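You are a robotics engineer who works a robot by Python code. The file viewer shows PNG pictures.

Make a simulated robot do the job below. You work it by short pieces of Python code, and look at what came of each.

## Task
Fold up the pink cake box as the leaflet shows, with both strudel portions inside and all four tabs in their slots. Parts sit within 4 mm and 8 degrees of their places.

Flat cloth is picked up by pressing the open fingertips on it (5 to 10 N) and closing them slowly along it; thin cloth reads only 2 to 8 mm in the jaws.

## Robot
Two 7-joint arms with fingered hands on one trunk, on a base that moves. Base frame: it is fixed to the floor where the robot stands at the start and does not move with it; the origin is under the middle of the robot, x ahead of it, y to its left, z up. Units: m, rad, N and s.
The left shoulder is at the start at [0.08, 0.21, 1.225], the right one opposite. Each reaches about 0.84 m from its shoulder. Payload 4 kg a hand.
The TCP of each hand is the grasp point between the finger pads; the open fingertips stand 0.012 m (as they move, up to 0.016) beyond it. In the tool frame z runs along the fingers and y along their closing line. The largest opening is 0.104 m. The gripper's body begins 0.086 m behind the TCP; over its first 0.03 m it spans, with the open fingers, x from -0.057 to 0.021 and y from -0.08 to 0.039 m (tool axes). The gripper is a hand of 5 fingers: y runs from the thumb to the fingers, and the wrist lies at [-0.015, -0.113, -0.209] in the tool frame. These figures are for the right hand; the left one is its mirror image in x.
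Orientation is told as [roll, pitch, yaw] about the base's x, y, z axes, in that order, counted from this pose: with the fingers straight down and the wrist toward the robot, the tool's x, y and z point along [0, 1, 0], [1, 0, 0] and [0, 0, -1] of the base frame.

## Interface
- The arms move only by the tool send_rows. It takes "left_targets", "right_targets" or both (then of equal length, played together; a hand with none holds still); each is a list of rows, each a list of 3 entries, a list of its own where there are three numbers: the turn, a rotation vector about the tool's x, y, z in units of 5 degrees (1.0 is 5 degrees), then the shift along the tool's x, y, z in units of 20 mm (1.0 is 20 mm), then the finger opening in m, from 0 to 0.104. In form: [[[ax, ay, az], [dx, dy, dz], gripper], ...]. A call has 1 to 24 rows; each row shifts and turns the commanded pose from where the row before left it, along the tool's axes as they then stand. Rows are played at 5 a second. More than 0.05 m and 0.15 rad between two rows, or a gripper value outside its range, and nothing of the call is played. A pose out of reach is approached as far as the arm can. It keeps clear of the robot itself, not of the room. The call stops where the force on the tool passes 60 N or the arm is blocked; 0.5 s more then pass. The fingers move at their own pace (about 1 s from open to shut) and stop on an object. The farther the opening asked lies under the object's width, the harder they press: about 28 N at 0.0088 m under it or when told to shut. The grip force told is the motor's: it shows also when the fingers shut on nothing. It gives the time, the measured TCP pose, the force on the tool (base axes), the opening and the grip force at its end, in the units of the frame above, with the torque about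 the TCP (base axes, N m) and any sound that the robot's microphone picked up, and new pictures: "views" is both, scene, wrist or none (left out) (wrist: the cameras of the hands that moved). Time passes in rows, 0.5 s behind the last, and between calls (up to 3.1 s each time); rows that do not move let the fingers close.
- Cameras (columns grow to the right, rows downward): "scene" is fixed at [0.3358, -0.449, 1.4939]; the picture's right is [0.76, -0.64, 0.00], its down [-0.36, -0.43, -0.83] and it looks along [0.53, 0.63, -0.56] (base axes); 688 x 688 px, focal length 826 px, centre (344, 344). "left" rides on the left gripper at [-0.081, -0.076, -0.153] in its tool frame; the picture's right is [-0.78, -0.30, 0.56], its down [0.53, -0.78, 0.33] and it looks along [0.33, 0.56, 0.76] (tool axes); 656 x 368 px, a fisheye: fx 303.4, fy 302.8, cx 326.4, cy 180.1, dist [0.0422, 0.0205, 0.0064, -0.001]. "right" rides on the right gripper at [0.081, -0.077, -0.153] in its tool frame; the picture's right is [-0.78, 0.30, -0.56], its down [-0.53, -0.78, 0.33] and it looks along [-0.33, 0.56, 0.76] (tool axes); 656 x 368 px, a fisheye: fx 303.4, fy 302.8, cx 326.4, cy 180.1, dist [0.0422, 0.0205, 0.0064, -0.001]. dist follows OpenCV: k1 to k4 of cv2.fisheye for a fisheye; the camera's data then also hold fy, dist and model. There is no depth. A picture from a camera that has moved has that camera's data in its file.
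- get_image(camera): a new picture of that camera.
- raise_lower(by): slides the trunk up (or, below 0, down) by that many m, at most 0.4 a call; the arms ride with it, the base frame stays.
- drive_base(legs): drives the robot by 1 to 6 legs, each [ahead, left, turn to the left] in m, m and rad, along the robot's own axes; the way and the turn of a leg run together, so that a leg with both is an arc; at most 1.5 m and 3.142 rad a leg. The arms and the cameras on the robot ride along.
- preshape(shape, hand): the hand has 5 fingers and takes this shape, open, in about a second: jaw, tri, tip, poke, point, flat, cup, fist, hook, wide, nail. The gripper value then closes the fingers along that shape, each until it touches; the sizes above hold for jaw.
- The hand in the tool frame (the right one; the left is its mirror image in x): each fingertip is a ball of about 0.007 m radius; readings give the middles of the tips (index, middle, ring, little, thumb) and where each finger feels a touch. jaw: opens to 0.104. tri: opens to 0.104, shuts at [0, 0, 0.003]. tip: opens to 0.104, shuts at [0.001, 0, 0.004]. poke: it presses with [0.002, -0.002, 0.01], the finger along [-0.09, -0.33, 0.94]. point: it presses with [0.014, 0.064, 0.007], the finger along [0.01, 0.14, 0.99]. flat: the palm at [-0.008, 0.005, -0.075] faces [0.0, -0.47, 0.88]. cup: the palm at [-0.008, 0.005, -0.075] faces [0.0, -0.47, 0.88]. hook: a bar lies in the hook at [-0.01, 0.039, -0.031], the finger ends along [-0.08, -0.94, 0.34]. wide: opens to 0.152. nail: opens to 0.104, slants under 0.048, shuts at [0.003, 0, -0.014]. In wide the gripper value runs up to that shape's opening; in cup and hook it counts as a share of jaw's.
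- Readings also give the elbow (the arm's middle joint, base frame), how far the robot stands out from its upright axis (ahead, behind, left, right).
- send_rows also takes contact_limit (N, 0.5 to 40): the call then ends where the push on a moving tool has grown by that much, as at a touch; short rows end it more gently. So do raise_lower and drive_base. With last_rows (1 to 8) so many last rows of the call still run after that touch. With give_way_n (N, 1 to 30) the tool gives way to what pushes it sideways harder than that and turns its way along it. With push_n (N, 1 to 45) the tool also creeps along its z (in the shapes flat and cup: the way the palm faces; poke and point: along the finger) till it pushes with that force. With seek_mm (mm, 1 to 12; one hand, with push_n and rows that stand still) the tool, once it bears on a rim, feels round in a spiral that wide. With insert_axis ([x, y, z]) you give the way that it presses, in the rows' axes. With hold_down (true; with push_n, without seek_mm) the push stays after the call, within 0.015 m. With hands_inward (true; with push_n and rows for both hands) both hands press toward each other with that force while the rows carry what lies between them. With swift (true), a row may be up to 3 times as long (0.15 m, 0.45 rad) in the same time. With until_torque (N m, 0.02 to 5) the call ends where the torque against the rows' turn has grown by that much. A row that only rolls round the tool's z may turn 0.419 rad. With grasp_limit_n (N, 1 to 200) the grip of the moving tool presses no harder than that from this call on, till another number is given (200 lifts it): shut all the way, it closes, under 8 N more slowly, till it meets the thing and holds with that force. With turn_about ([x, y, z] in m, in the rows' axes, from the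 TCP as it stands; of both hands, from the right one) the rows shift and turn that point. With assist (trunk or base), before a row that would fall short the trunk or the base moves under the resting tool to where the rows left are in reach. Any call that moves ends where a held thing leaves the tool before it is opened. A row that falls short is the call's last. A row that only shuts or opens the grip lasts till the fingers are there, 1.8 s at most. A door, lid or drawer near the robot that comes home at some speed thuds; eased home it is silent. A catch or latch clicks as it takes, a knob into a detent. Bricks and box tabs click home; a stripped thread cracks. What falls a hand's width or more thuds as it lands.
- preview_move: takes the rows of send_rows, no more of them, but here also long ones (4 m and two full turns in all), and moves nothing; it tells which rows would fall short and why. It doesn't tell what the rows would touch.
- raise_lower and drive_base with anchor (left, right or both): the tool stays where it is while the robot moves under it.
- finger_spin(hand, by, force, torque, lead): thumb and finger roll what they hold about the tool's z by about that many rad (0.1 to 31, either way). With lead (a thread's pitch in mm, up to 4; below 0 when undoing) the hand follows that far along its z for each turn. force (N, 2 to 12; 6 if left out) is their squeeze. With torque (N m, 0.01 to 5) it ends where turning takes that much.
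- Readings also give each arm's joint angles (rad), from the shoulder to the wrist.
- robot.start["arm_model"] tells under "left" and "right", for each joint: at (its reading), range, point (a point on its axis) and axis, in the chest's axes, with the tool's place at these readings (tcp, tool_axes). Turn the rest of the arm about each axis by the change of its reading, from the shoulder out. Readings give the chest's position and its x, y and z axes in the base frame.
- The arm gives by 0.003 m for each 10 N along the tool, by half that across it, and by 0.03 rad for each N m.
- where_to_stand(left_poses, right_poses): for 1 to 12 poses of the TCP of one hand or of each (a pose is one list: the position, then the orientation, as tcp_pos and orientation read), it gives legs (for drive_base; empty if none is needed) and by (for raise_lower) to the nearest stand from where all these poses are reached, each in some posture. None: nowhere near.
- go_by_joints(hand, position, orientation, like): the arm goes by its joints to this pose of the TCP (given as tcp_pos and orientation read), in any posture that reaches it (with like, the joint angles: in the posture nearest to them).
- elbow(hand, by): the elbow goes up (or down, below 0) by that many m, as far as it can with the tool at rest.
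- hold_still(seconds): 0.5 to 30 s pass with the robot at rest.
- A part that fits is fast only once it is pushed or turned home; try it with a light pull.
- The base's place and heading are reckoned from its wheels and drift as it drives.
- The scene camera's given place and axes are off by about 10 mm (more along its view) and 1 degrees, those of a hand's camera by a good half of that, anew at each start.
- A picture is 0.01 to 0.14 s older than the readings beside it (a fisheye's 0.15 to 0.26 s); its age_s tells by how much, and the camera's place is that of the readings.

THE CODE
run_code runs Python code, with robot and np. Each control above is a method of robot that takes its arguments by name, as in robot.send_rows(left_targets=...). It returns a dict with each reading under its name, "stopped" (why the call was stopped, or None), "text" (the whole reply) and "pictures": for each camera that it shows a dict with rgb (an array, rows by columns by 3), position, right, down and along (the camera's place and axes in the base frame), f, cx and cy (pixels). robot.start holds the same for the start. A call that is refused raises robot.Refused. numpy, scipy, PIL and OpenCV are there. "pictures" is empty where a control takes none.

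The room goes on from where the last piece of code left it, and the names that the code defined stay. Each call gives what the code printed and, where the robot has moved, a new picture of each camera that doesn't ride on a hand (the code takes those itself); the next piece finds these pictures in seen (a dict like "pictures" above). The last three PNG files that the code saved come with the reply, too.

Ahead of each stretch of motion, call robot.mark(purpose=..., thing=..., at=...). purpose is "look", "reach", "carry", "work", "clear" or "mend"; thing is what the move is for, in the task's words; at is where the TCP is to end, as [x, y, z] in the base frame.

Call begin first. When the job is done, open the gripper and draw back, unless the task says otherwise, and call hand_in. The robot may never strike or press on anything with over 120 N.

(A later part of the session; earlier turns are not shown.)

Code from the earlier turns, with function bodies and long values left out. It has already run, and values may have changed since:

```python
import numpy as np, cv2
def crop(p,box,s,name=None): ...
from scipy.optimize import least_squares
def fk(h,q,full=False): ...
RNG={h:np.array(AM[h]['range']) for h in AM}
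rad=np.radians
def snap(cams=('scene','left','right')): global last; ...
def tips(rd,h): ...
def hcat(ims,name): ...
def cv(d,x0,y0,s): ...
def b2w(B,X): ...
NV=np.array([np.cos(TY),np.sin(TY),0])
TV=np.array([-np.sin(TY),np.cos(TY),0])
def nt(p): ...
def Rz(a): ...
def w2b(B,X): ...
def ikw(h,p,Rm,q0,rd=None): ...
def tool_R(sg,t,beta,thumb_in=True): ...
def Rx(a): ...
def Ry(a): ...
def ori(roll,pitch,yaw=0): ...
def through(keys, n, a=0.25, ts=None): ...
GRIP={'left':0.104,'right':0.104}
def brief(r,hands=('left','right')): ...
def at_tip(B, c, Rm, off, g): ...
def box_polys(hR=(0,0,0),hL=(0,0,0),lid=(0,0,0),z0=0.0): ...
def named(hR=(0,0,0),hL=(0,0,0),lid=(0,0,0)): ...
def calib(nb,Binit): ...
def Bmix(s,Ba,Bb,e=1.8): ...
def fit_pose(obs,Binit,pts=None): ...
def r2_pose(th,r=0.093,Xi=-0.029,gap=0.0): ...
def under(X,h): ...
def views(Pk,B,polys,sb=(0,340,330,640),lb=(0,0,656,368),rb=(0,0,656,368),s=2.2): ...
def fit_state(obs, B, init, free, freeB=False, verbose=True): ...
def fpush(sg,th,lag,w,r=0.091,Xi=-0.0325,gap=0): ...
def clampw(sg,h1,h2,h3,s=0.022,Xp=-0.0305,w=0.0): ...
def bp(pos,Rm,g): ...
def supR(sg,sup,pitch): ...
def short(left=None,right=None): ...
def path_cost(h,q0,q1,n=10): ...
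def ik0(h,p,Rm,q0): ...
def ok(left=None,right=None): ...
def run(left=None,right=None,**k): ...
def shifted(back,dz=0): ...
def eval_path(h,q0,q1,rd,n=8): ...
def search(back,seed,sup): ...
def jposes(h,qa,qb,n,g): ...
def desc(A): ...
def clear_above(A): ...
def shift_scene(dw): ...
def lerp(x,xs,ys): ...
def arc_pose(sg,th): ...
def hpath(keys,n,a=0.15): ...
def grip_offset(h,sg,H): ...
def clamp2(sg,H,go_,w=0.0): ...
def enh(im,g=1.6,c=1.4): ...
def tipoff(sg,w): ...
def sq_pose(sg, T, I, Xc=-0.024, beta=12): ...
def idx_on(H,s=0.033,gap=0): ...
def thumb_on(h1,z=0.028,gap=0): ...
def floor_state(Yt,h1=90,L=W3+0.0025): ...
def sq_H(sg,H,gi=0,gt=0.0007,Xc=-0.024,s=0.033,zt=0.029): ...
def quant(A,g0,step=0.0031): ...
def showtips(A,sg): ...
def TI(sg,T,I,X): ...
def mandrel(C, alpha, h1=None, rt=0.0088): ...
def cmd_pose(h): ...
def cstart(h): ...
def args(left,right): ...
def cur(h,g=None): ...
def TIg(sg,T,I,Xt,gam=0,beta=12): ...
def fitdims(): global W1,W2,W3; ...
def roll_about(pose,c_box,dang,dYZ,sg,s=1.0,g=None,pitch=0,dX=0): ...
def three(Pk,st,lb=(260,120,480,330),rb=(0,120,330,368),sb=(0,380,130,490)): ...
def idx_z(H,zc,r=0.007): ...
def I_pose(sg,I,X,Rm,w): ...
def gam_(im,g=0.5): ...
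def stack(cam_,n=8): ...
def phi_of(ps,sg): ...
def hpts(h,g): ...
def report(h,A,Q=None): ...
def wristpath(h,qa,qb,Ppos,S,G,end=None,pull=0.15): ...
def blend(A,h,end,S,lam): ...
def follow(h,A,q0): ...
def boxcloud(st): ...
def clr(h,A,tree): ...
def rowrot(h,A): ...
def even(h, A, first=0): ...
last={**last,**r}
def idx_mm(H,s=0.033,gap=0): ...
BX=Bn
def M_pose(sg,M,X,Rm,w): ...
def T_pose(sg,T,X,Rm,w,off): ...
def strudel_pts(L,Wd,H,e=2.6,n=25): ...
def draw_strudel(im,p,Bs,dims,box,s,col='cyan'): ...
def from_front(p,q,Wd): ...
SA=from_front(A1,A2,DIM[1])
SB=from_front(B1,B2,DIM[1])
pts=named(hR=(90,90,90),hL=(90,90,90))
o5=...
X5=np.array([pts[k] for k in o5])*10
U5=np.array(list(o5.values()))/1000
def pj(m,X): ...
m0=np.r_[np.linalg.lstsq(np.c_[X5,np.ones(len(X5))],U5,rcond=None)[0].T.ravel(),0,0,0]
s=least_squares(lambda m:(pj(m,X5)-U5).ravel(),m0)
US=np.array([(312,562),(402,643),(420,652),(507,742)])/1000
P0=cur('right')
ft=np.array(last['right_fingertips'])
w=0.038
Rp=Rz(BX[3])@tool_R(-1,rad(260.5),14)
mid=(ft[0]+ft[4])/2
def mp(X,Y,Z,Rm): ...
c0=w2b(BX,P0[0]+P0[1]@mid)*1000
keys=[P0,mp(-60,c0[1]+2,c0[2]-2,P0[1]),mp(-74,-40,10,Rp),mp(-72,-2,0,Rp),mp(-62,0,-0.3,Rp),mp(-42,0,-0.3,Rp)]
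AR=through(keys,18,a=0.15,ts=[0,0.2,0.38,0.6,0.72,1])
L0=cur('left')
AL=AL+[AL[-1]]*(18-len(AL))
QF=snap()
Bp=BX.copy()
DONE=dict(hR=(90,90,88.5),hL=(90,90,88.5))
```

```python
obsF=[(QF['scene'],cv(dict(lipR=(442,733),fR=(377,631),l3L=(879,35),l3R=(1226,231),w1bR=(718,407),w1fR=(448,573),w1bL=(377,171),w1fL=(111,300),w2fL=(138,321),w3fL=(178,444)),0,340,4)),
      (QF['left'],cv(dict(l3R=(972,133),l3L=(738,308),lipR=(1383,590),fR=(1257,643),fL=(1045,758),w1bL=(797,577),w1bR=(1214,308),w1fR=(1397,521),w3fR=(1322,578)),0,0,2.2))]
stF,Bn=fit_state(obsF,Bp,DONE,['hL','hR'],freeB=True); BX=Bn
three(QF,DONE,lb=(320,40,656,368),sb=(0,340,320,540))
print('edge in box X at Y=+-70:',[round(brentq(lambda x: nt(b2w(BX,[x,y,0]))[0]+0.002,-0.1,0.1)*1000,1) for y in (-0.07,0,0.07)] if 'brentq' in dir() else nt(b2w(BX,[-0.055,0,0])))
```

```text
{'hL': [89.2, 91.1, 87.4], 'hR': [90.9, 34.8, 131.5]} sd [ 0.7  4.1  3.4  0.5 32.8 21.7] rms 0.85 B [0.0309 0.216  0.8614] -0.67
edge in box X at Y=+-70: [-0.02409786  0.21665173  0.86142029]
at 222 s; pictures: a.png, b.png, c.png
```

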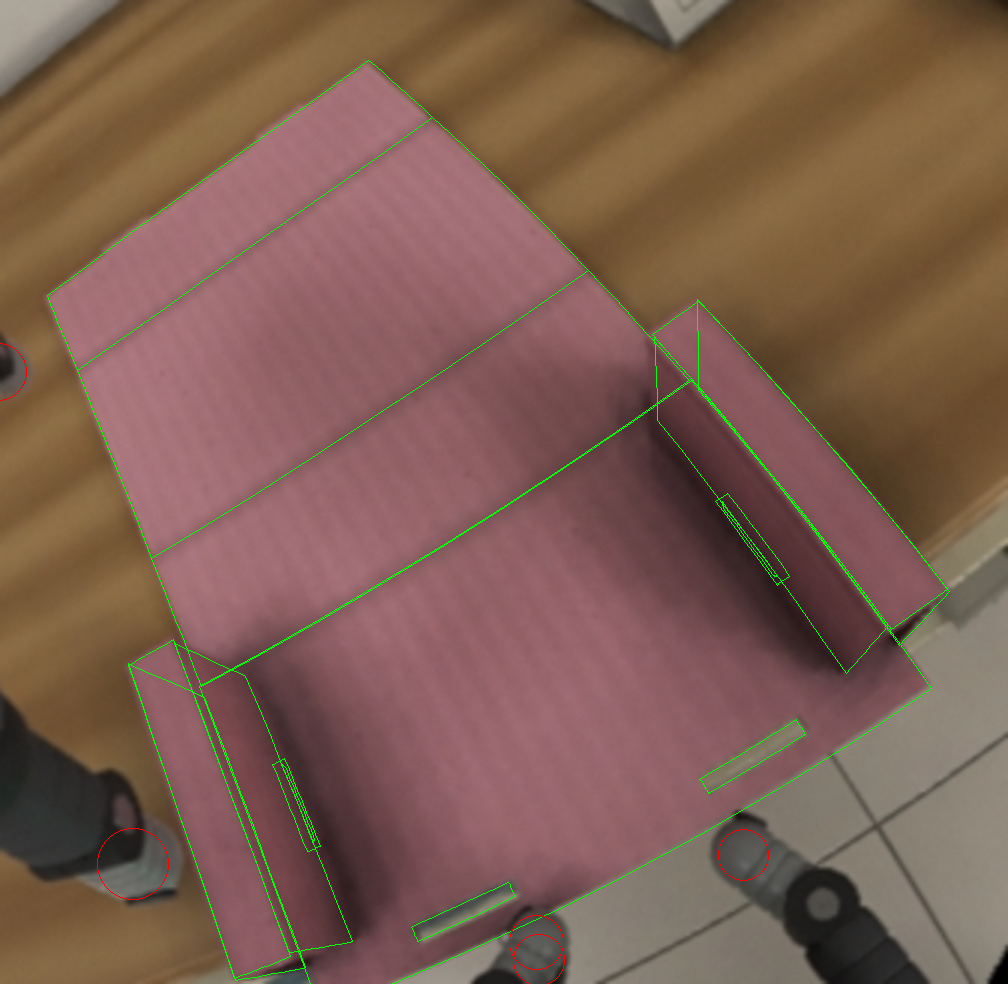

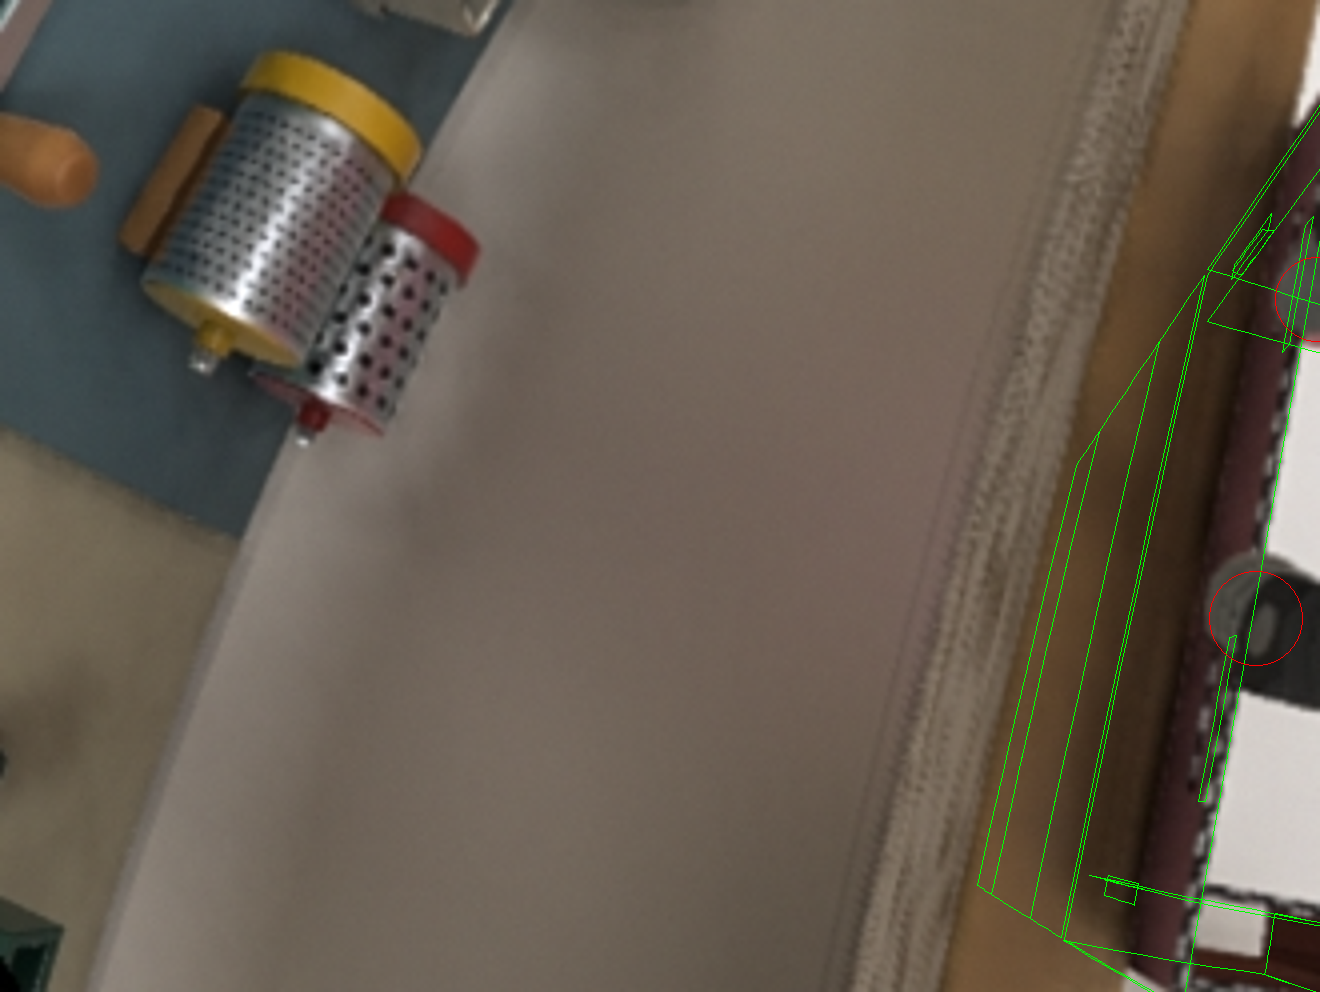

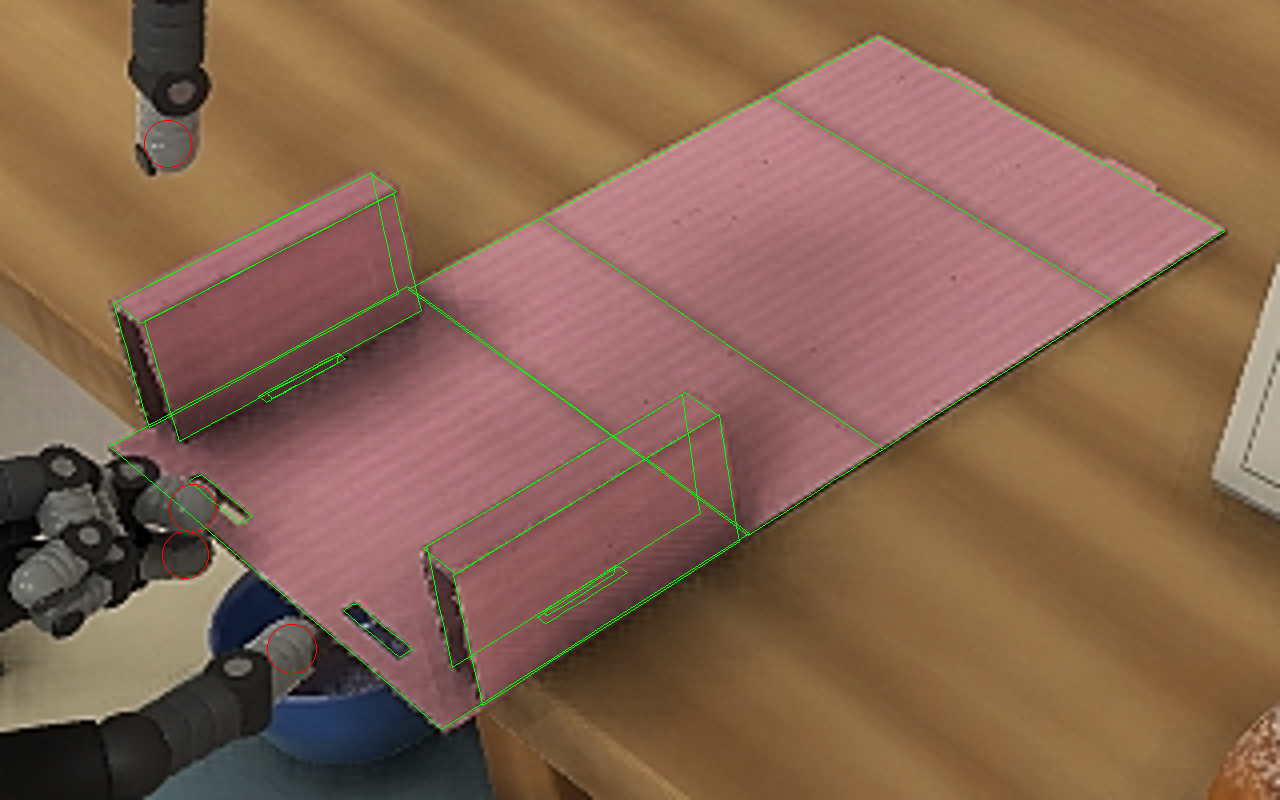

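```python
fT=np.array([0,0.882,0.471]); nT=np.array([0,-0.471,0.882]); FT=np.stack([np.cross(fT,nT),fT,nT],1)  # flat hand: side, along fingers, palm normal (tool axes)
def flatR(yaw,pitch,roll):
    # fingers along yaw (0 ahead, + left), pitched down; roll 0 = palm down, + turns the palm toward the left of the fingers
    f=np.array([1.,0,0]); n=np.array([0,0,-1.]); F=np.stack([np.cross(f,n),f,n],1)
    return Rz(rad(yaw))@Ry(rad(pitch))@Rx(rad(roll))@F@FT.T
TIPF=np.array([0.0,0.106,-0.019])
def flatP(c,yaw,pitch,roll,g=0.104,tip=None):
    Rm=flatR(yaw,pitch,roll); return bp(np.array(c)/1000-Rm@(TIPF if tip is None else tip),Rm,g)
def fake(d,s,dz=0):
    rd=dict(last); rd['chest position']=list(np.array(last['chest position'])+d*NV+s*TV+[0,0,dz]); return rd
def margin(h,q): lo,hi=RNG[h].T; return np.minimum(q-lo,hi-q).min()
print(flatR(-90,0,-90)@nT,flatR(-90,0,-180)@nT)
LP=[flatP((150,62,16),-65,25,-180),flatP((140,62,75),-70,20,-140),flatP((60,62,140),-75,10,-90),flatP((-10,60,115),-70,12,-45),flatP((-5,50,58),-65,14,0)]
gA=lambda S_,dz=0.018,pitch=5:(S_[:3]+[0,0,dz],Rz(S_[3])@ori(0,pitch),0.08)
RP=[gA(SA),bp([0,0.0314,0.018],ori(0,5),0.08),gA(SB),bp([0,-0.0314,0.018],ori(0,5),0.08),flatP((-49,-50,8),20,35,0),flatP((5,-76,55),55,12,0),flatP((-85,-20,58),20,25,0),flatP((-54,-20,14),20,25,0)]
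for d,s in [(0.08,0),(0.14,0),(0.18,0),(0.14,0.05)]:
    rd=fake(d,s); print('base',d,s)
    q=np.array(last['left_joint angles'])
    for ps in LP[::-1]:
        q,e,pts_=ikw('left',ps[0],ps[1],q,rd); print('  L',q.round(2),'err',round(e,3),'m',round(margin('left',q),2),'elbow',nt(pts_[3]).round(2),'wrist',nt(pts_[5]).round(2))
    q=np.array([0,0.7,0,1.1,0,-1.1,0])
    for ps in RP:
        q,e,pts_=ikw('right',ps[0],ps[1],q,rd); print('  R',q.round(2),'err',round(e,3),'m',round(margin('right',q),2),'elbow',nt(pts_[3]).round(2),'wrist',nt(pts_[5]).round(2))
```

```text
[-9.99765000e-01 -2.73600698e-16 -2.21992424e-16] [-1.22435901e-16 -2.22462049e-17  9.99765000e-01]
base 0.08 0
  L [ 0.84  0.64 -0.95  1.38  1.29 -1.3  -1.08] err 0.0 m 0.71 elbow [-0.36  0.55  0.98] wrist [-0.07  0.51  1.05]
  L [ 0.82  0.92 -1.1   1.11  1.86 -1.51 -0.56] err 0.0 m 0.49 elbow [-0.31  0.6   1.04] wrist [-0.01  0.55  1.07]
  L [ 0.37  1.2  -1.09  0.19  2.34 -1.89 -0.28] err 0.0 m 0.12 elbow [-0.2   0.53  1.11] wrist [0.08 0.57 1.04]
  L [ 0.1   1.35 -0.66  0.03  2.13 -1.91  0.23] err 0.327 m 0.0 elbow [-0.17  0.45  1.14] wrist [0.13 0.46 1.1 ]
  L [ 0.22  0.98  0.1   0.17  1.56 -1.4   1.14] err 0.0 m 0.13 elbow [-0.22  0.46  1.04] wrist [0.05 0.53 0.94]
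  R [ 0.15  0.61  0.04  1.28  0.06 -1.16 -0.12] err 0.0 m 0.85 elbow [-0.31 -0.03  0.97] wrist [-0.03 -0.08  1.08]
  R [-0.54  0.6  -0.08  1.29 -0.38 -1.28  0.63] err 0.0 m 0.72 elbow [-0.33  0.07  0.97] wrist [-0.1   0.23  1.08]
  R [ 0.46  0.8  -0.02  0.97  0.59 -1.31 -0.93] err 0.0 m 0.7 elbow [-0.28 -0.1   1.  ] wrist [-0.02 -0.23  1.08]
  R [-0.34  0.5  -0.18  1.44 -0.27 -1.29  0.53] err 0.0 m 0.71 elbow [-0.34  0.03  0.95] wrist [-0.1   0.17  1.08]
  R [-0.2   0.14 -0.16  1.92  0.01 -1.54  0.03] err 0.0 m 0.47 elbow [-0.44 -0.01  0.93] wrist [-0.2   0.09  1.08]
  R [ 0.37  0.33 -0.21  1.53  0.88 -1.39 -1.06] err 0.0 m 0.62 elbow [-0.39 -0.04  0.94] wrist [-0.11 -0.08  1.04]
  R [ 0.01 -0.01 -0.55  2.12 -0.13 -1.42  0.17] err 0.0 m 0.44 elbow [-0.48 -0.02  0.93] wrist [-0.27  0.11  1.1 ]
  R [ 0.04 -0.01 -0.51  1.95 -0.09 -1.25  0.13] err 0.0 m 0.62 elbow [-0.48 -0.02  0.93] wrist [-0.23  0.11  1.05]
base 0.14 0
  L [ 1.04  0.45 -1.    1.62  1.17 -1.42 -1.07] err 0.0 m 0.59 elbow [-0.35  0.52  0.95] wrist [-0.07  0.51  1.05]
  L [ 1.06  0.85 -1.26  1.39  1.85 -1.48 -0.49] err 0.0 m 0.52 elbow [-0.3   0.61  1.02] wrist [-0.01  0.55  1.07]
  L [ 0.7   1.04 -1.2   0.78  2.33 -1.71 -0.09] err 0.0 m 0.3 elbow [-0.21  0.59  1.07] wrist [0.08 0.57 1.04]
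  L [ 0.45  0.97 -0.76  0.43  2.17 -1.64  0.65] err 0.0 m 0.36 elbow [-0.19  0.53  1.04] wrist [0.11 0.56 0.98]
  L [ 0.35  0.65 -0.22  0.74  1.75 -1.35  1.38] err 0.0 m 0.66 elbow [-0.24  0.47  0.98] wrist [0.05 0.53 0.94]
  R [ 0.17  0.43  0.04  1.54  0.08 -1.24 -0.14] err 0.0 m 0.76 elbow [-0.29 -0.02  0.94] wrist [-0.03 -0.08  1.08]
  R [-0.6   0.45 -0.12  1.5  -0.42 -1.39  0.69] err 0.0 m 0.62 elbow [-0.3   0.05  0.95] wrist [-0.1   0.23  1.08]
  R [ 0.54  0.62 -0.04  1.26  0.61 -1.43 -0.91] err 0.0 m 0.58 elbow [-0.26 -0.09  0.97] wrist [-0.02 -0.23  1.08]
  R [-0.31  0.35 -0.29  1.65 -0.31 -1.38  0.59] err 0.0 m 0.62 elbow [-0.31  0.01  0.94] wrist [-0.1   0.17  1.08]
  R [-0.18 -0.05 -0.27  2.1  -0.06 -1.53  0.08] err 0.0 m 0.46 elbow [-0.43 -0.02  0.93] wrist [-0.2   0.09  1.08]
  R [ 0.29  0.14 -0.05  1.75  0.85 -1.48 -1.09] err 0.0 m 0.53 elbow [-0.38 -0.02  0.93] wrist [-0.11 -0.08  1.04]
  R [ 0.05 -0.26 -0.66  2.27 -0.3  -1.37  0.16] err 0.0 m 0.3 elbow [-0.49 -0.02  0.94] wrist [-0.27  0.11  1.1 ]
  R [ 0.09 -0.24 -0.6   2.1  -0.22 -1.2   0.11] err 0.0 m 0.46 elbow [-0.49 -0.01  0.94] wrist [-0.23  0.11  1.05]
base 0.18 0
  L [ 1.1   0.26 -0.91  1.76  1.05 -1.57 -1.13] err 0.0 m 0.44 elbow [-0.34  0.48  0.93] wrist [-0.07  0.51  1.05]
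  L [ 1.23  0.81 -1.37  1.55  1.84 -1.48 -0.46] err 0.0 m 0.53 elbow [-0.3   0.62  1.02] wrist [-0.01  0.55  1.07]
  L [ 0.87  0.96 -1.27  1.02  2.31 -1.65 -0.03] err 0.0 m 0.35 elbow [-0.21  0.61  1.05] wrist [0.08 0.57 1.04]
  L [ 0.58  0.79 -0.71  0.75  2.05 -1.61  0.77] err 0.0 m 0.39 elbow [-0.19  0.53  1.  ] wrist [0.11 0.56 0.98]
  L [ 0.5   0.51 -0.39  0.97  1.79 -1.32  1.45] err 0.0 m 0.69 elbow [-0.25  0.48  0.96] wrist [0.05 0.53 0.94]
  R [ 0.18  0.31  0.05  1.7   0.1  -1.29 -0.16] err 0.0 m 0.72 elbow [-0.29 -0.02  0.93] wrist [-0.03 -0.08  1.08]
  R [-0.63  0.36 -0.17  1.63 -0.45 -1.45  0.74] err 0.0 m 0.56 elbow [-0.28  0.04  0.94] wrist [-0.1   0.23  1.08]
  R [ 0.59  0.51 -0.03  1.42  0.62 -1.5  -0.92] err 0.0 m 0.5 elbow [-0.25 -0.08  0.95] wrist [-0.02 -0.23  1.08]
  R [-0.28  0.26 -0.39  1.78 -0.35 -1.43  0.64] err 0.0 m 0.57 elbow [-0.3   0.    0.93] wrist [-0.1   0.17  1.08]
  R [-0.12 -0.2  -0.37  2.21 -0.14 -1.5   0.1 ] err 0.0 m 0.36 elbow [-0.43 -0.02  0.94] wrist [-0.2   0.09  1.08]
  R [ 0.15  0.01  0.14  1.88  0.86 -1.51 -1.12] err 0.0 m 0.5 elbow [-0.37 -0.    0.93] wrist [-0.11 -0.08  1.04]
  R [-0.03 -0.44 -0.68  2.35 -0.43 -1.29  0.18] err 0.0 m 0.22 elbow [-0.5  -0.02  0.96] wrist [-0.27  0.11  1.1 ]
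  R [-0.03 -0.4  -0.55  2.19 -0.31 -1.15  0.15] err 0.0 m 0.38 elbow [-0.49 -0.02  0.96] wrist [-0.23  0.11  1.05]
base 0.14 0.05
  L [ 0.9   0.39 -0.96  1.66  1.07 -1.36 -0.98] err 0.0 m 0.65 elbow [-0.34  0.55  0.94] wrist [-0.07  0.51  1.05]
  L [ 0.97  0.78 -1.22  1.45  1.76 -1.42 -0.39] err 0.0 m 0.59 elbow [-0.29  0.64  1.01] wrist [-0.01  0.55  1.07]
  L [ 0.63  0.96 -1.09  0.87  2.23 -1.62 -0.02] err 0.0 m 0.38 elbow [-0.21  0.62  1.05] wrist [0.08 0.57 1.04]
  L [ 0.3   0.86 -0.37  0.54  1.84 -1.61  0.73] err 0.0 m 0.4 elbow [-0.19  0.53  1.02] wrist [0.11 0.56 0.98]
  L [ 0.19  0.6  -0.09  0.81  1.67 -1.27  1.4 ] err 0.0 m 0.73 elbow [-0.25  0.49  0.97] wrist [0.05 0.53 0.94]
  R [ 0.29  0.47  0.06  1.49  0.17 -1.25 -0.27] err 0.0 m 0.76 elbow [-0.29  0.01  0.95] wrist [-0.03 -0.08  1.08]
  R [-0.45  0.37 -0.16  1.62 -0.35 -1.38  0.59] err 0.0 m 0.63 elbow [-0.32  0.08  0.94] wrist [-0.1   0.23  1.08]
  R [ 0.67  0.71 -0.11  1.12  0.69 -1.43 -1.  ] err 0.0 m 0.58 elbow [-0.26 -0.07  0.98] wrist [-0.02 -0.23  1.08]
  R [-0.08  0.29 -0.39  1.74 -0.23 -1.36  0.48] err 0.0 m 0.65 elbow [-0.33  0.04  0.93] wrist [-0.1   0.17  1.08]
  R [ 0.09 -0.11 -0.3   2.15  0.04 -1.52 -0.14] err 0.0 m 0.41 elbow [-0.45  0.04  0.93] wrist [-0.2   0.09  1.08]
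  R [ 0.64  0.2  -0.27  1.69  0.94 -1.56 -1.17] err 0.0 m 0.45 elbow [-0.37  0.01  0.93] wrist [-0.11 -0.08  1.04]
  R [ 0.32 -0.41 -0.61  2.35 -0.13 -1.3  -0.19] err 0.0 m 0.22 elbow [-0.53  0.07  0.96] wrist [-0.27  0.11  1.1 ]
  R [ 0.29 -0.35 -0.52  2.17 -0.05 -1.17 -0.19] err 0.0 m 0.4 elbow [-0.51  0.07  0.95] wrist [-0.23  0.11  1.05]
at 222 s; pictures: none, as the robot has not moved
```

```python
Pk=snap()
from PIL import Image
Image.fromarray(Pk['scene']['rgb']).save('s.png')
```

```text
at 222 s; pictures: s.png
```

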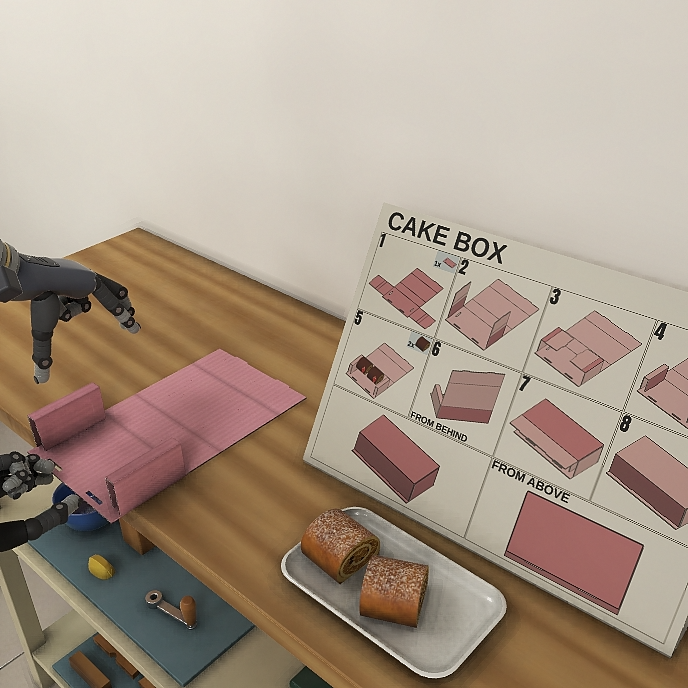

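```python
robot.mark(purpose='reach',thing='lid of the cake box',at=[float(x) for x in b2w(BX,[0.12,0.2,0.09])])
r=robot.preshape(shape='flat',hand='left'); last={**last,**r}; brief(r); print(last['left_fingertips'], last['left_width'])
print(FT, TIPF)
print(RNG['left'].round(2)); print(last['stands out'], last['robot x, y, heading'], last['trunk travel left (down, up)'])
Pk=snap()
hcat([Image.fromarray(Pk['left']['rgb']),Image.fromarray(Pk['right']['rgb'])],'a.png')
```

```text
t 222.4 stopped: None
  left nt [0.0709 0.2902 0.9628] F [-0.6, 0.3, 0.2] T [0.0, -0.02, -0.01] w 0.0001 grip 0.0 q [0.08, 0.93, -0.567, 1.138, 0.159, -1.243, 0.436]
  right nt [-0.0362  0.2165  0.8648] F [-0.6, -0.6, -0.3] T [-0.01, 0.0, -0.02] w 0.0378 grip 0.1 q [-1.274, 0.864, 2.004, 1.339, -2.285, 1.065, -0.223]
[[-0.0114, 0.0955, -0.0233], [0.01, 0.103, -0.0149], [0.0344, 0.0888, -0.0157], [0.0546, 0.0661, -0.0279], [-0.0467, 0.0528, -0.0457]] 0.0001
[[ 0.999765  0.        0.      ]
 [ 0.        0.882    -0.471   ]
 [-0.        0.471     0.882   ]] [ 0.     0.106 -0.019]
[[-1.87  1.87]
 [-1.15  2.16]
 [-2.57  2.57]
 [ 0.03  2.57]
 [-2.86  2.86]
 [-2.01  2.01]
 [-3.    3.  ]]
[0.798, 0.27, 0.308, 0.296] [-0.0428, 0.1981, 0.124] [-0.601, 0.239]
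at 222 s; pictures: scene, a.png
```

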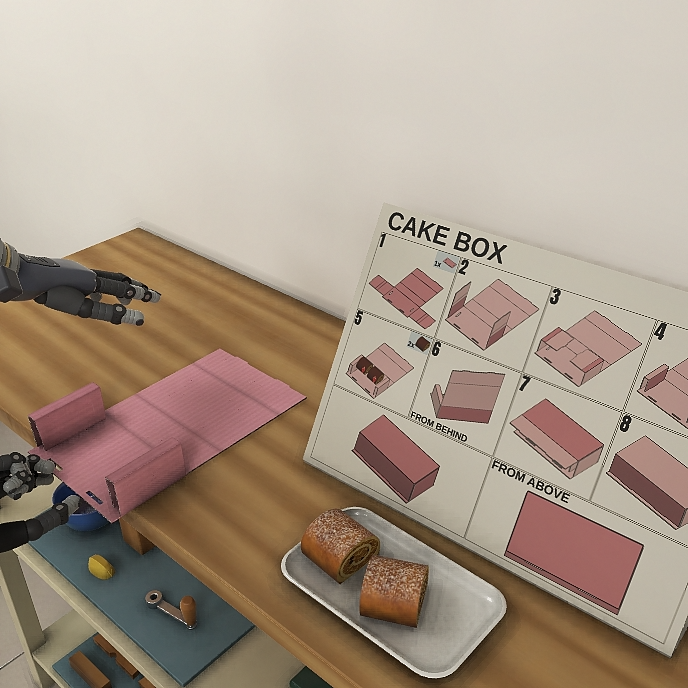

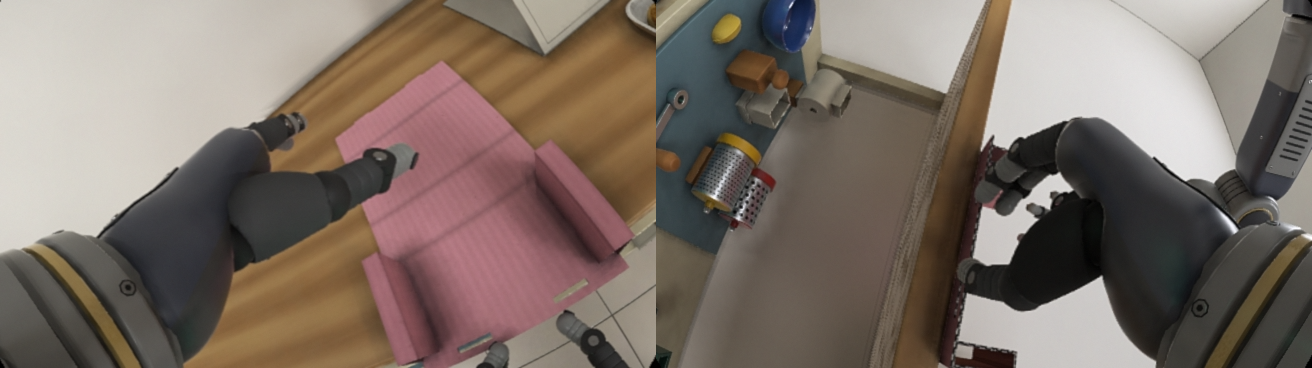

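```python
print(Pk['left']['read']['left_fingertips'])
FTL=np.array(Pk['left']['read']['left_fingertips']); FTR=FTL*[-1,1,1]
TL=FTL[1]; TR=FTR[1]
def FP(h,c,yaw,pitch,roll,g=0.104): return flatP(c,yaw,pitch,roll,g,tip=TL if h=='left' else TR)
print(GRIP)
def lidpt(al,be,r=61,off=8.0):
    # al: back wall angle, be: lid crease angle; ball centre behind the outer face
    a=rad(al); b=rad(al+be); H=np.array([46,-0.75])+49*np.array([np.cos(a),np.sin(a)])
    return H+r*np.array([np.cos(b),np.sin(b)])+off*np.array([np.sin(b),-np.cos(b)])
def Lpose(al,be,Y,yaw,pitch,r=61):
    x,z=lidpt(al,be,r); return FP('left',(x,Y,z),yaw,pitch,-180+al+be)
Ls=[FP('left',(158,130,25),-65,25,-175),FP('left',(158,58,14),-65,25,-175),Lpose(45,0,55,-75,15),Lpose(90,0,55,-85,10),Lpose(90,45,55,-80,15),Lpose(90,90,50,-70,20),FP('left',(52,30,48),-65,25,0)]
Rs=[bp(np.zeros(3),np.eye(3),0)]*0+[(SA[:3]+[0,0,0.018],ori(0,0,np.degrees(SA[3])),0),(b2w(BX,[0,0.0314,0.018]),ori(0,0,np.degrees(BX[3])),0),(SB[:3]+[0,0,0.018],ori(0,0,np.degrees(SB[3])),0),(b2w(BX,[0,-0.0314,0.018]),ori(0,0,np.degrees(BX[3])),0),
    FP('right',(-49,10,7),35,25,0),FP('right',(12,77,54),40,20,0),FP('right',(-82,20,57),40,10,0),FP('right',(-54,20,15),40,-25,0)]
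for d,s,dz in [(0.15,0,0),(0.15,0.05,0),(0.15,0,-0.08),(0.12,0,-0.08),(0.12,0.05,-0.08),(0.18,0,-0.05),(0.18,0.05,-0.05),(0.15,0.05,-0.12)]:
    rd=fake(d,s,dz); print('d,s,dz',d,s,dz)
    for h,Ps,q0 in (('left',Ls,[-0.5,0.6,0,1.0,-1.5,0,0]),('right',Rs,[0.15,0.5,0,1.4,0.05,-1.2,-0.1])):
        q=np.array(q0); o=[]
        for p,Rm,g in Ps:
            q,e,pts=ikw(h,p,Rm,q,rd); o.append('%.0f/%.2f'%(e*1000,margin(h,q)))
        print('  ',h,o)
```

```text
[[-0.0114, 0.0955, -0.0233], [0.01, 0.103, -0.0149], [0.0344, 0.0888, -0.0157], [0.0546, 0.0661, -0.0279], [-0.0467, 0.0528, -0.0457]]
{'left': np.float64(0.104), 'right': np.float64(0.038)}
d,s,dz 0.15 0 0
   left ['0/0.44', '0/0.59', '69/0.00', '140/0.00', '247/0.00', '379/0.00', '325/0.00']
   right ['0/0.65', '0/0.53', '0/0.52', '0/0.52', '0/0.51', '0/0.69', '0/0.39', '0/0.80']
d,s,dz 0.15 0.05 0
   left ['0/0.59', '0/0.66', '0/0.13', '97/0.00', '219/0.00', '320/0.00', '248/0.00']
   right ['0/0.66', '0/0.53', '0/0.54', '0/0.54', '0/0.45', '0/0.62', '0/0.35', '0/0.74']
d,s,dz 0.15 0 -0.08
   left ['0/0.58', '0/0.80', '0/0.30', '40/0.00', '173/0.00', '287/0.00', '256/0.00']
   right ['0/0.42', '0/0.47', '0/0.43', '0/0.46', '0/0.34', '0/0.36', '0/0.19', '0/0.01']
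d,s,dz 0.12 0 -0.08
   left ['0/0.54', '0/0.68', '21/0.00', '99/0.00', '197/0.00', '298/0.00', '265/0.00']
   right ['0/0.47', '0/0.45', '0/0.50', '0/0.48', '0/0.44', '0/0.68', '0/0.27', '0/0.16']
d,s,dz 0.12 0.05 -0.08
   left ['0/0.64', '0/0.75', '0/0.21', '51/0.00', '171/0.00', '273/0.00', '222/0.00']
   right ['0/0.49', '0/0.44', '0/0.48', '0/0.47', '0/0.38', '0/0.61', '0/0.23', '0/0.12']
d,s,dz 0.18 0 -0.05
   left ['0/0.57', '0/0.79', '0/0.33', '34/0.00', '181/0.00', '306/0.00', '246/0.00']
   right ['0/0.46', '0/0.43', '0/0.53', '0/0.46', '0/0.32', '0/0.52', '0/0.20', '70/0.00']
d,s,dz 0.18 0.05 -0.05
   left ['0/0.62', '0/0.86', '0/0.39', '7/0.00', '155/0.00', '244/0.00', '183/0.00']
   right ['0/0.47', '0/0.42', '0/0.54', '0/0.45', '0/0.26', '0/0.44', '0/0.13', '121/0.00']
d,s,dz 0.15 0.05 -0.12
   left ['0/0.67', '0/0.91', '0/0.43', '0/0.05', '114/0.00', '214/0.00', '184/0.00']
   right ['0/0.50', '0/0.51', '0/0.72', '0/0.55', '0/0.24', '0/0.47', '0/0.07', '0/0.03']
at 222 s; pictures: none, as the robot has not moved
```

```python
rng=np.random.default_rng(0)
def sols(h,pose,rd,n=30):
    out=[]
    lo,hi=RNG[h].T
    for i in range(n):
        q0=lo+(hi-lo)*(0.15+0.7*rng.random(7))
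        q,e,pts=ikw(h,pose[0],pose[1],q0,rd)
        if e<0.001 and not any(np.abs(q-o[0]).max()<0.5 for o in out): out.append((q,pts))
    return out
rd=fake(0.15,0.03,0)
for i,P_ in enumerate(Ls):
    print(i)
    for q,pts in sols('left',P_,rd,24): print('   ',q.round(2),round(margin('left',q),2),'elbow',nt(pts[3]).round(2),'wrist',nt(pts[5]).round(2))
print(last['left_joint angles'])
```

```text
0
    [ 0.42  0.77 -0.24  0.57 -1.37  1.47 -1.89] 0.54 elbow [-0.21  0.53  1.  ] wrist [0.07 0.6  0.94]
    [ 0.05  1.17  2.08  0.57 -0.37 -1.8   0.86] 0.21 elbow [-0.11  0.44  1.12] wrist [0.07 0.6  0.94]
    [ 0.6   1.22 -2.27  0.57 -2.51 -1.29  0.8 ] 0.3 elbow [-0.16  0.61  1.13] wrist [0.07 0.6  0.94]
    [ 0.65  0.91 -1.16  0.57 -0.59  1.29 -2.02] 0.54 elbow [-0.21  0.6   1.03] wrist [0.07 0.6  0.94]
    [ 0.3   0.76  0.13  0.57  1.48 -1.55  1.25] 0.45 elbow [-0.2   0.5   0.99] wrist [0.07 0.6  0.94]
    [ 0.1   1.23  2.3   0.57  2.52  1.76 -2.34] 0.24 elbow [-0.1   0.45  1.14] wrist [0.07 0.6  0.94]
1
    [ 0.22  0.67 -0.05  0.67  1.65 -1.37  1.26] 0.64 elbow [-0.22  0.48  0.98] wrist [0.07 0.53 0.93]
    [ 0.33  0.69 -0.35  0.68 -1.28  1.3  -1.89] 0.64 elbow [-0.22  0.51  0.98] wrist [0.07 0.53 0.93]
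    [-0.16  1.14  2.06  0.68 -0.22 -1.74  0.85] 0.27 elbow [-0.12  0.38  1.11] wrist [0.07 0.53 0.93]
    [ 0.51  1.2  -2.23  0.68 -2.46 -1.14  0.71] 0.33 elbow [-0.15  0.59  1.13] wrist [0.07 0.53 0.93]
    [ 0.01  0.7   0.49  0.67  1.27 -1.5   1.25] 0.51 elbow [-0.21  0.43  0.99] wrist [0.07 0.53 0.93]
    [-0.08  1.23  2.35  0.68  2.59  1.69 -2.4 ] 0.21 elbow [-0.1   0.4   1.14] wrist [0.07 0.53 0.93]
2
    [ 0.25  1.07 -0.72  0.07 -0.93  1.82 -2.77] 0.04 elbow [-0.14  0.52  1.07] wrist [0.13 0.56 0.96]
    [ 0.19  1.12  2.04  0.07 -0.54 -1.87  0.33] 0.04 elbow [-0.11  0.47  1.1 ] wrist [0.13 0.56 0.96]
    [ 0.25  1.08 -0.82  0.07  2.31 -1.81  0.37] 0.03 elbow [-0.14  0.52  1.07] wrist [0.13 0.56 0.96]
3
    [ 0.46  1.1  -1.24  0.49  2.39 -1.86 -0.26] 0.15 elbow [-0.16  0.58  1.08] wrist [0.13 0.55 1.01]
    [ 0.44  1.32 -2.12  0.49  0.08  1.78  2.68] 0.22 elbow [-0.13  0.58  1.16] wrist [0.13 0.55 1.01]
    [ 0.38  1.38 -2.45  0.49 -2.74 -1.8  -0.55] 0.12 elbow [-0.11  0.56  1.18] wrist [0.13 0.55 1.01]
4
    [ 0.82  0.96 -1.23  1.21  1.9  -1.53 -0.56] 0.47 elbow [-0.23  0.63  1.05] wrist [0.05 0.54 1.08]
    [-0.25  1.64  2.29  1.21 -1.44 -1.85 -1.74] 0.16 elbow [-0.1   0.35  1.26] wrist [0.05 0.54 1.08]
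    [-0.25  1.64  2.29  1.21  1.7   1.85  1.4 ] 0.16 elbow [-0.1   0.35  1.26] wrist [0.05 0.54 1.08]
5
    [ 1.1   0.66 -1.33  1.71 -1.88  1.3   2.28] 0.7 elbow [-0.32  0.61  0.99] wrist [-0.06  0.5   1.08]
    [-0.62  1.55  2.11  1.71  2.21  1.65  0.66] 0.36 elbow [-0.15  0.25  1.23] wrist [-0.06  0.5   1.08]
    [ 1.08  0.63 -1.28  1.71  1.23 -1.34 -0.87] 0.67 elbow [-0.32  0.6   0.98] wrist [-0.06  0.5   1.08]
    [ 1.04  1.38 -1.96  1.71 -1.2   0.58  2.26] 0.61 elbow [-0.25  0.71  1.18] wrist [-0.06  0.5   1.08]
    [-0.64  1.52  2.08  1.71 -0.91 -1.67 -2.47] 0.33 elbow [-0.16  0.25  1.22] wrist [-0.06  0.5   1.08]
    [ 0.67  1.86 -2.52  1.71 -2.57 -0.35 -2.22] 0.05 elbow [-0.17  0.63  1.33] wrist [-0.06  0.5   1.08]
6
    [ 0.71  0.68 -1.02  1.54 -2.08  1.35  2.41] 0.59 elbow [-0.26  0.57  0.99] wrist [-0.01  0.45  1.09]
    [ 0.5   0.54 -0.66  1.54  0.89 -1.5  -0.83] 0.51 elbow [-0.27  0.52  0.96] wrist [-0.01  0.45  1.09]
    [-0.75  1.36  1.84  1.54 -0.73 -1.61 -2.06] 0.39 elbow [-0.19  0.23  1.17] wrist [-0.01  0.45  1.09]
    [ 0.85  0.97 -1.44  1.54  1.34 -1.06 -0.61] 0.94 elbow [-0.24  0.64  1.05] wrist [-0.01  0.45  1.09]
    [ 0.74  1.56 -2.05  1.54 -1.06  0.47  2.41] 0.51 elbow [-0.18  0.66  1.23] wrist [-0.01  0.45  1.09]
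    [-0.68  1.56  2.05  1.54  2.2   1.46  0.94] 0.51 elbow [-0.16  0.24  1.23] wrist [-0.01  0.45  1.09]
[0.08, 0.93, -0.567, 1.138, 0.159, -1.243, 0.436]
at 222 s; pictures: none, as the robot has not moved
```

```python
q=np.array(last['left_joint angles']); T,Rt,pts,axs=fk('left',q,True)
PF_=np.array([[1,0,0],[0,.882,.471],[0,-.471,.882]])
for i in range(3,7): print(i,'pt tool',(Rt.T@(pts[i]-T)).round(3),'palm frame rel tip',(PF_@(Rt.T@(pts[i]-T)-TL)).round(3),'axis',(PF_@Rt.T@axs[i]).round(3))
print('cam',(PF_@(np.array([-0.081,-0.076,-0.153])-TL)).round(3))
im=crop(Pk['scene'],(0,200,200,360),6); im=gam_(im,0.6) if True else im; im.save('b.png')
im=crop(Pk['left'],(0,0,656,368),2); gam_(im,0.6).save('a.png')
```

```text
3 pt tool [ 0.141 -0.369 -0.114] palm frame rel tip [ 0.131 -0.463  0.135] axis [-0.873 -0.059  0.483]
4 pt tool [ 0.097 -0.293 -0.156] palm frame rel tip [ 0.087 -0.416  0.062] axis [ 0.4   -0.653  0.643]
5 pt tool [ 0.015 -0.113 -0.209] palm frame rel tip [ 0.005 -0.282 -0.069] axis [-0.906 -0.178  0.383]
6 pt tool [ 0.015 -0.071 -0.153] palm frame rel tip [ 0.005 -0.219 -0.04 ] axis [-0.    -0.907 -0.421]
cam [-0.091 -0.223 -0.037]
at 222 s; pictures: b.png, a.png
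```

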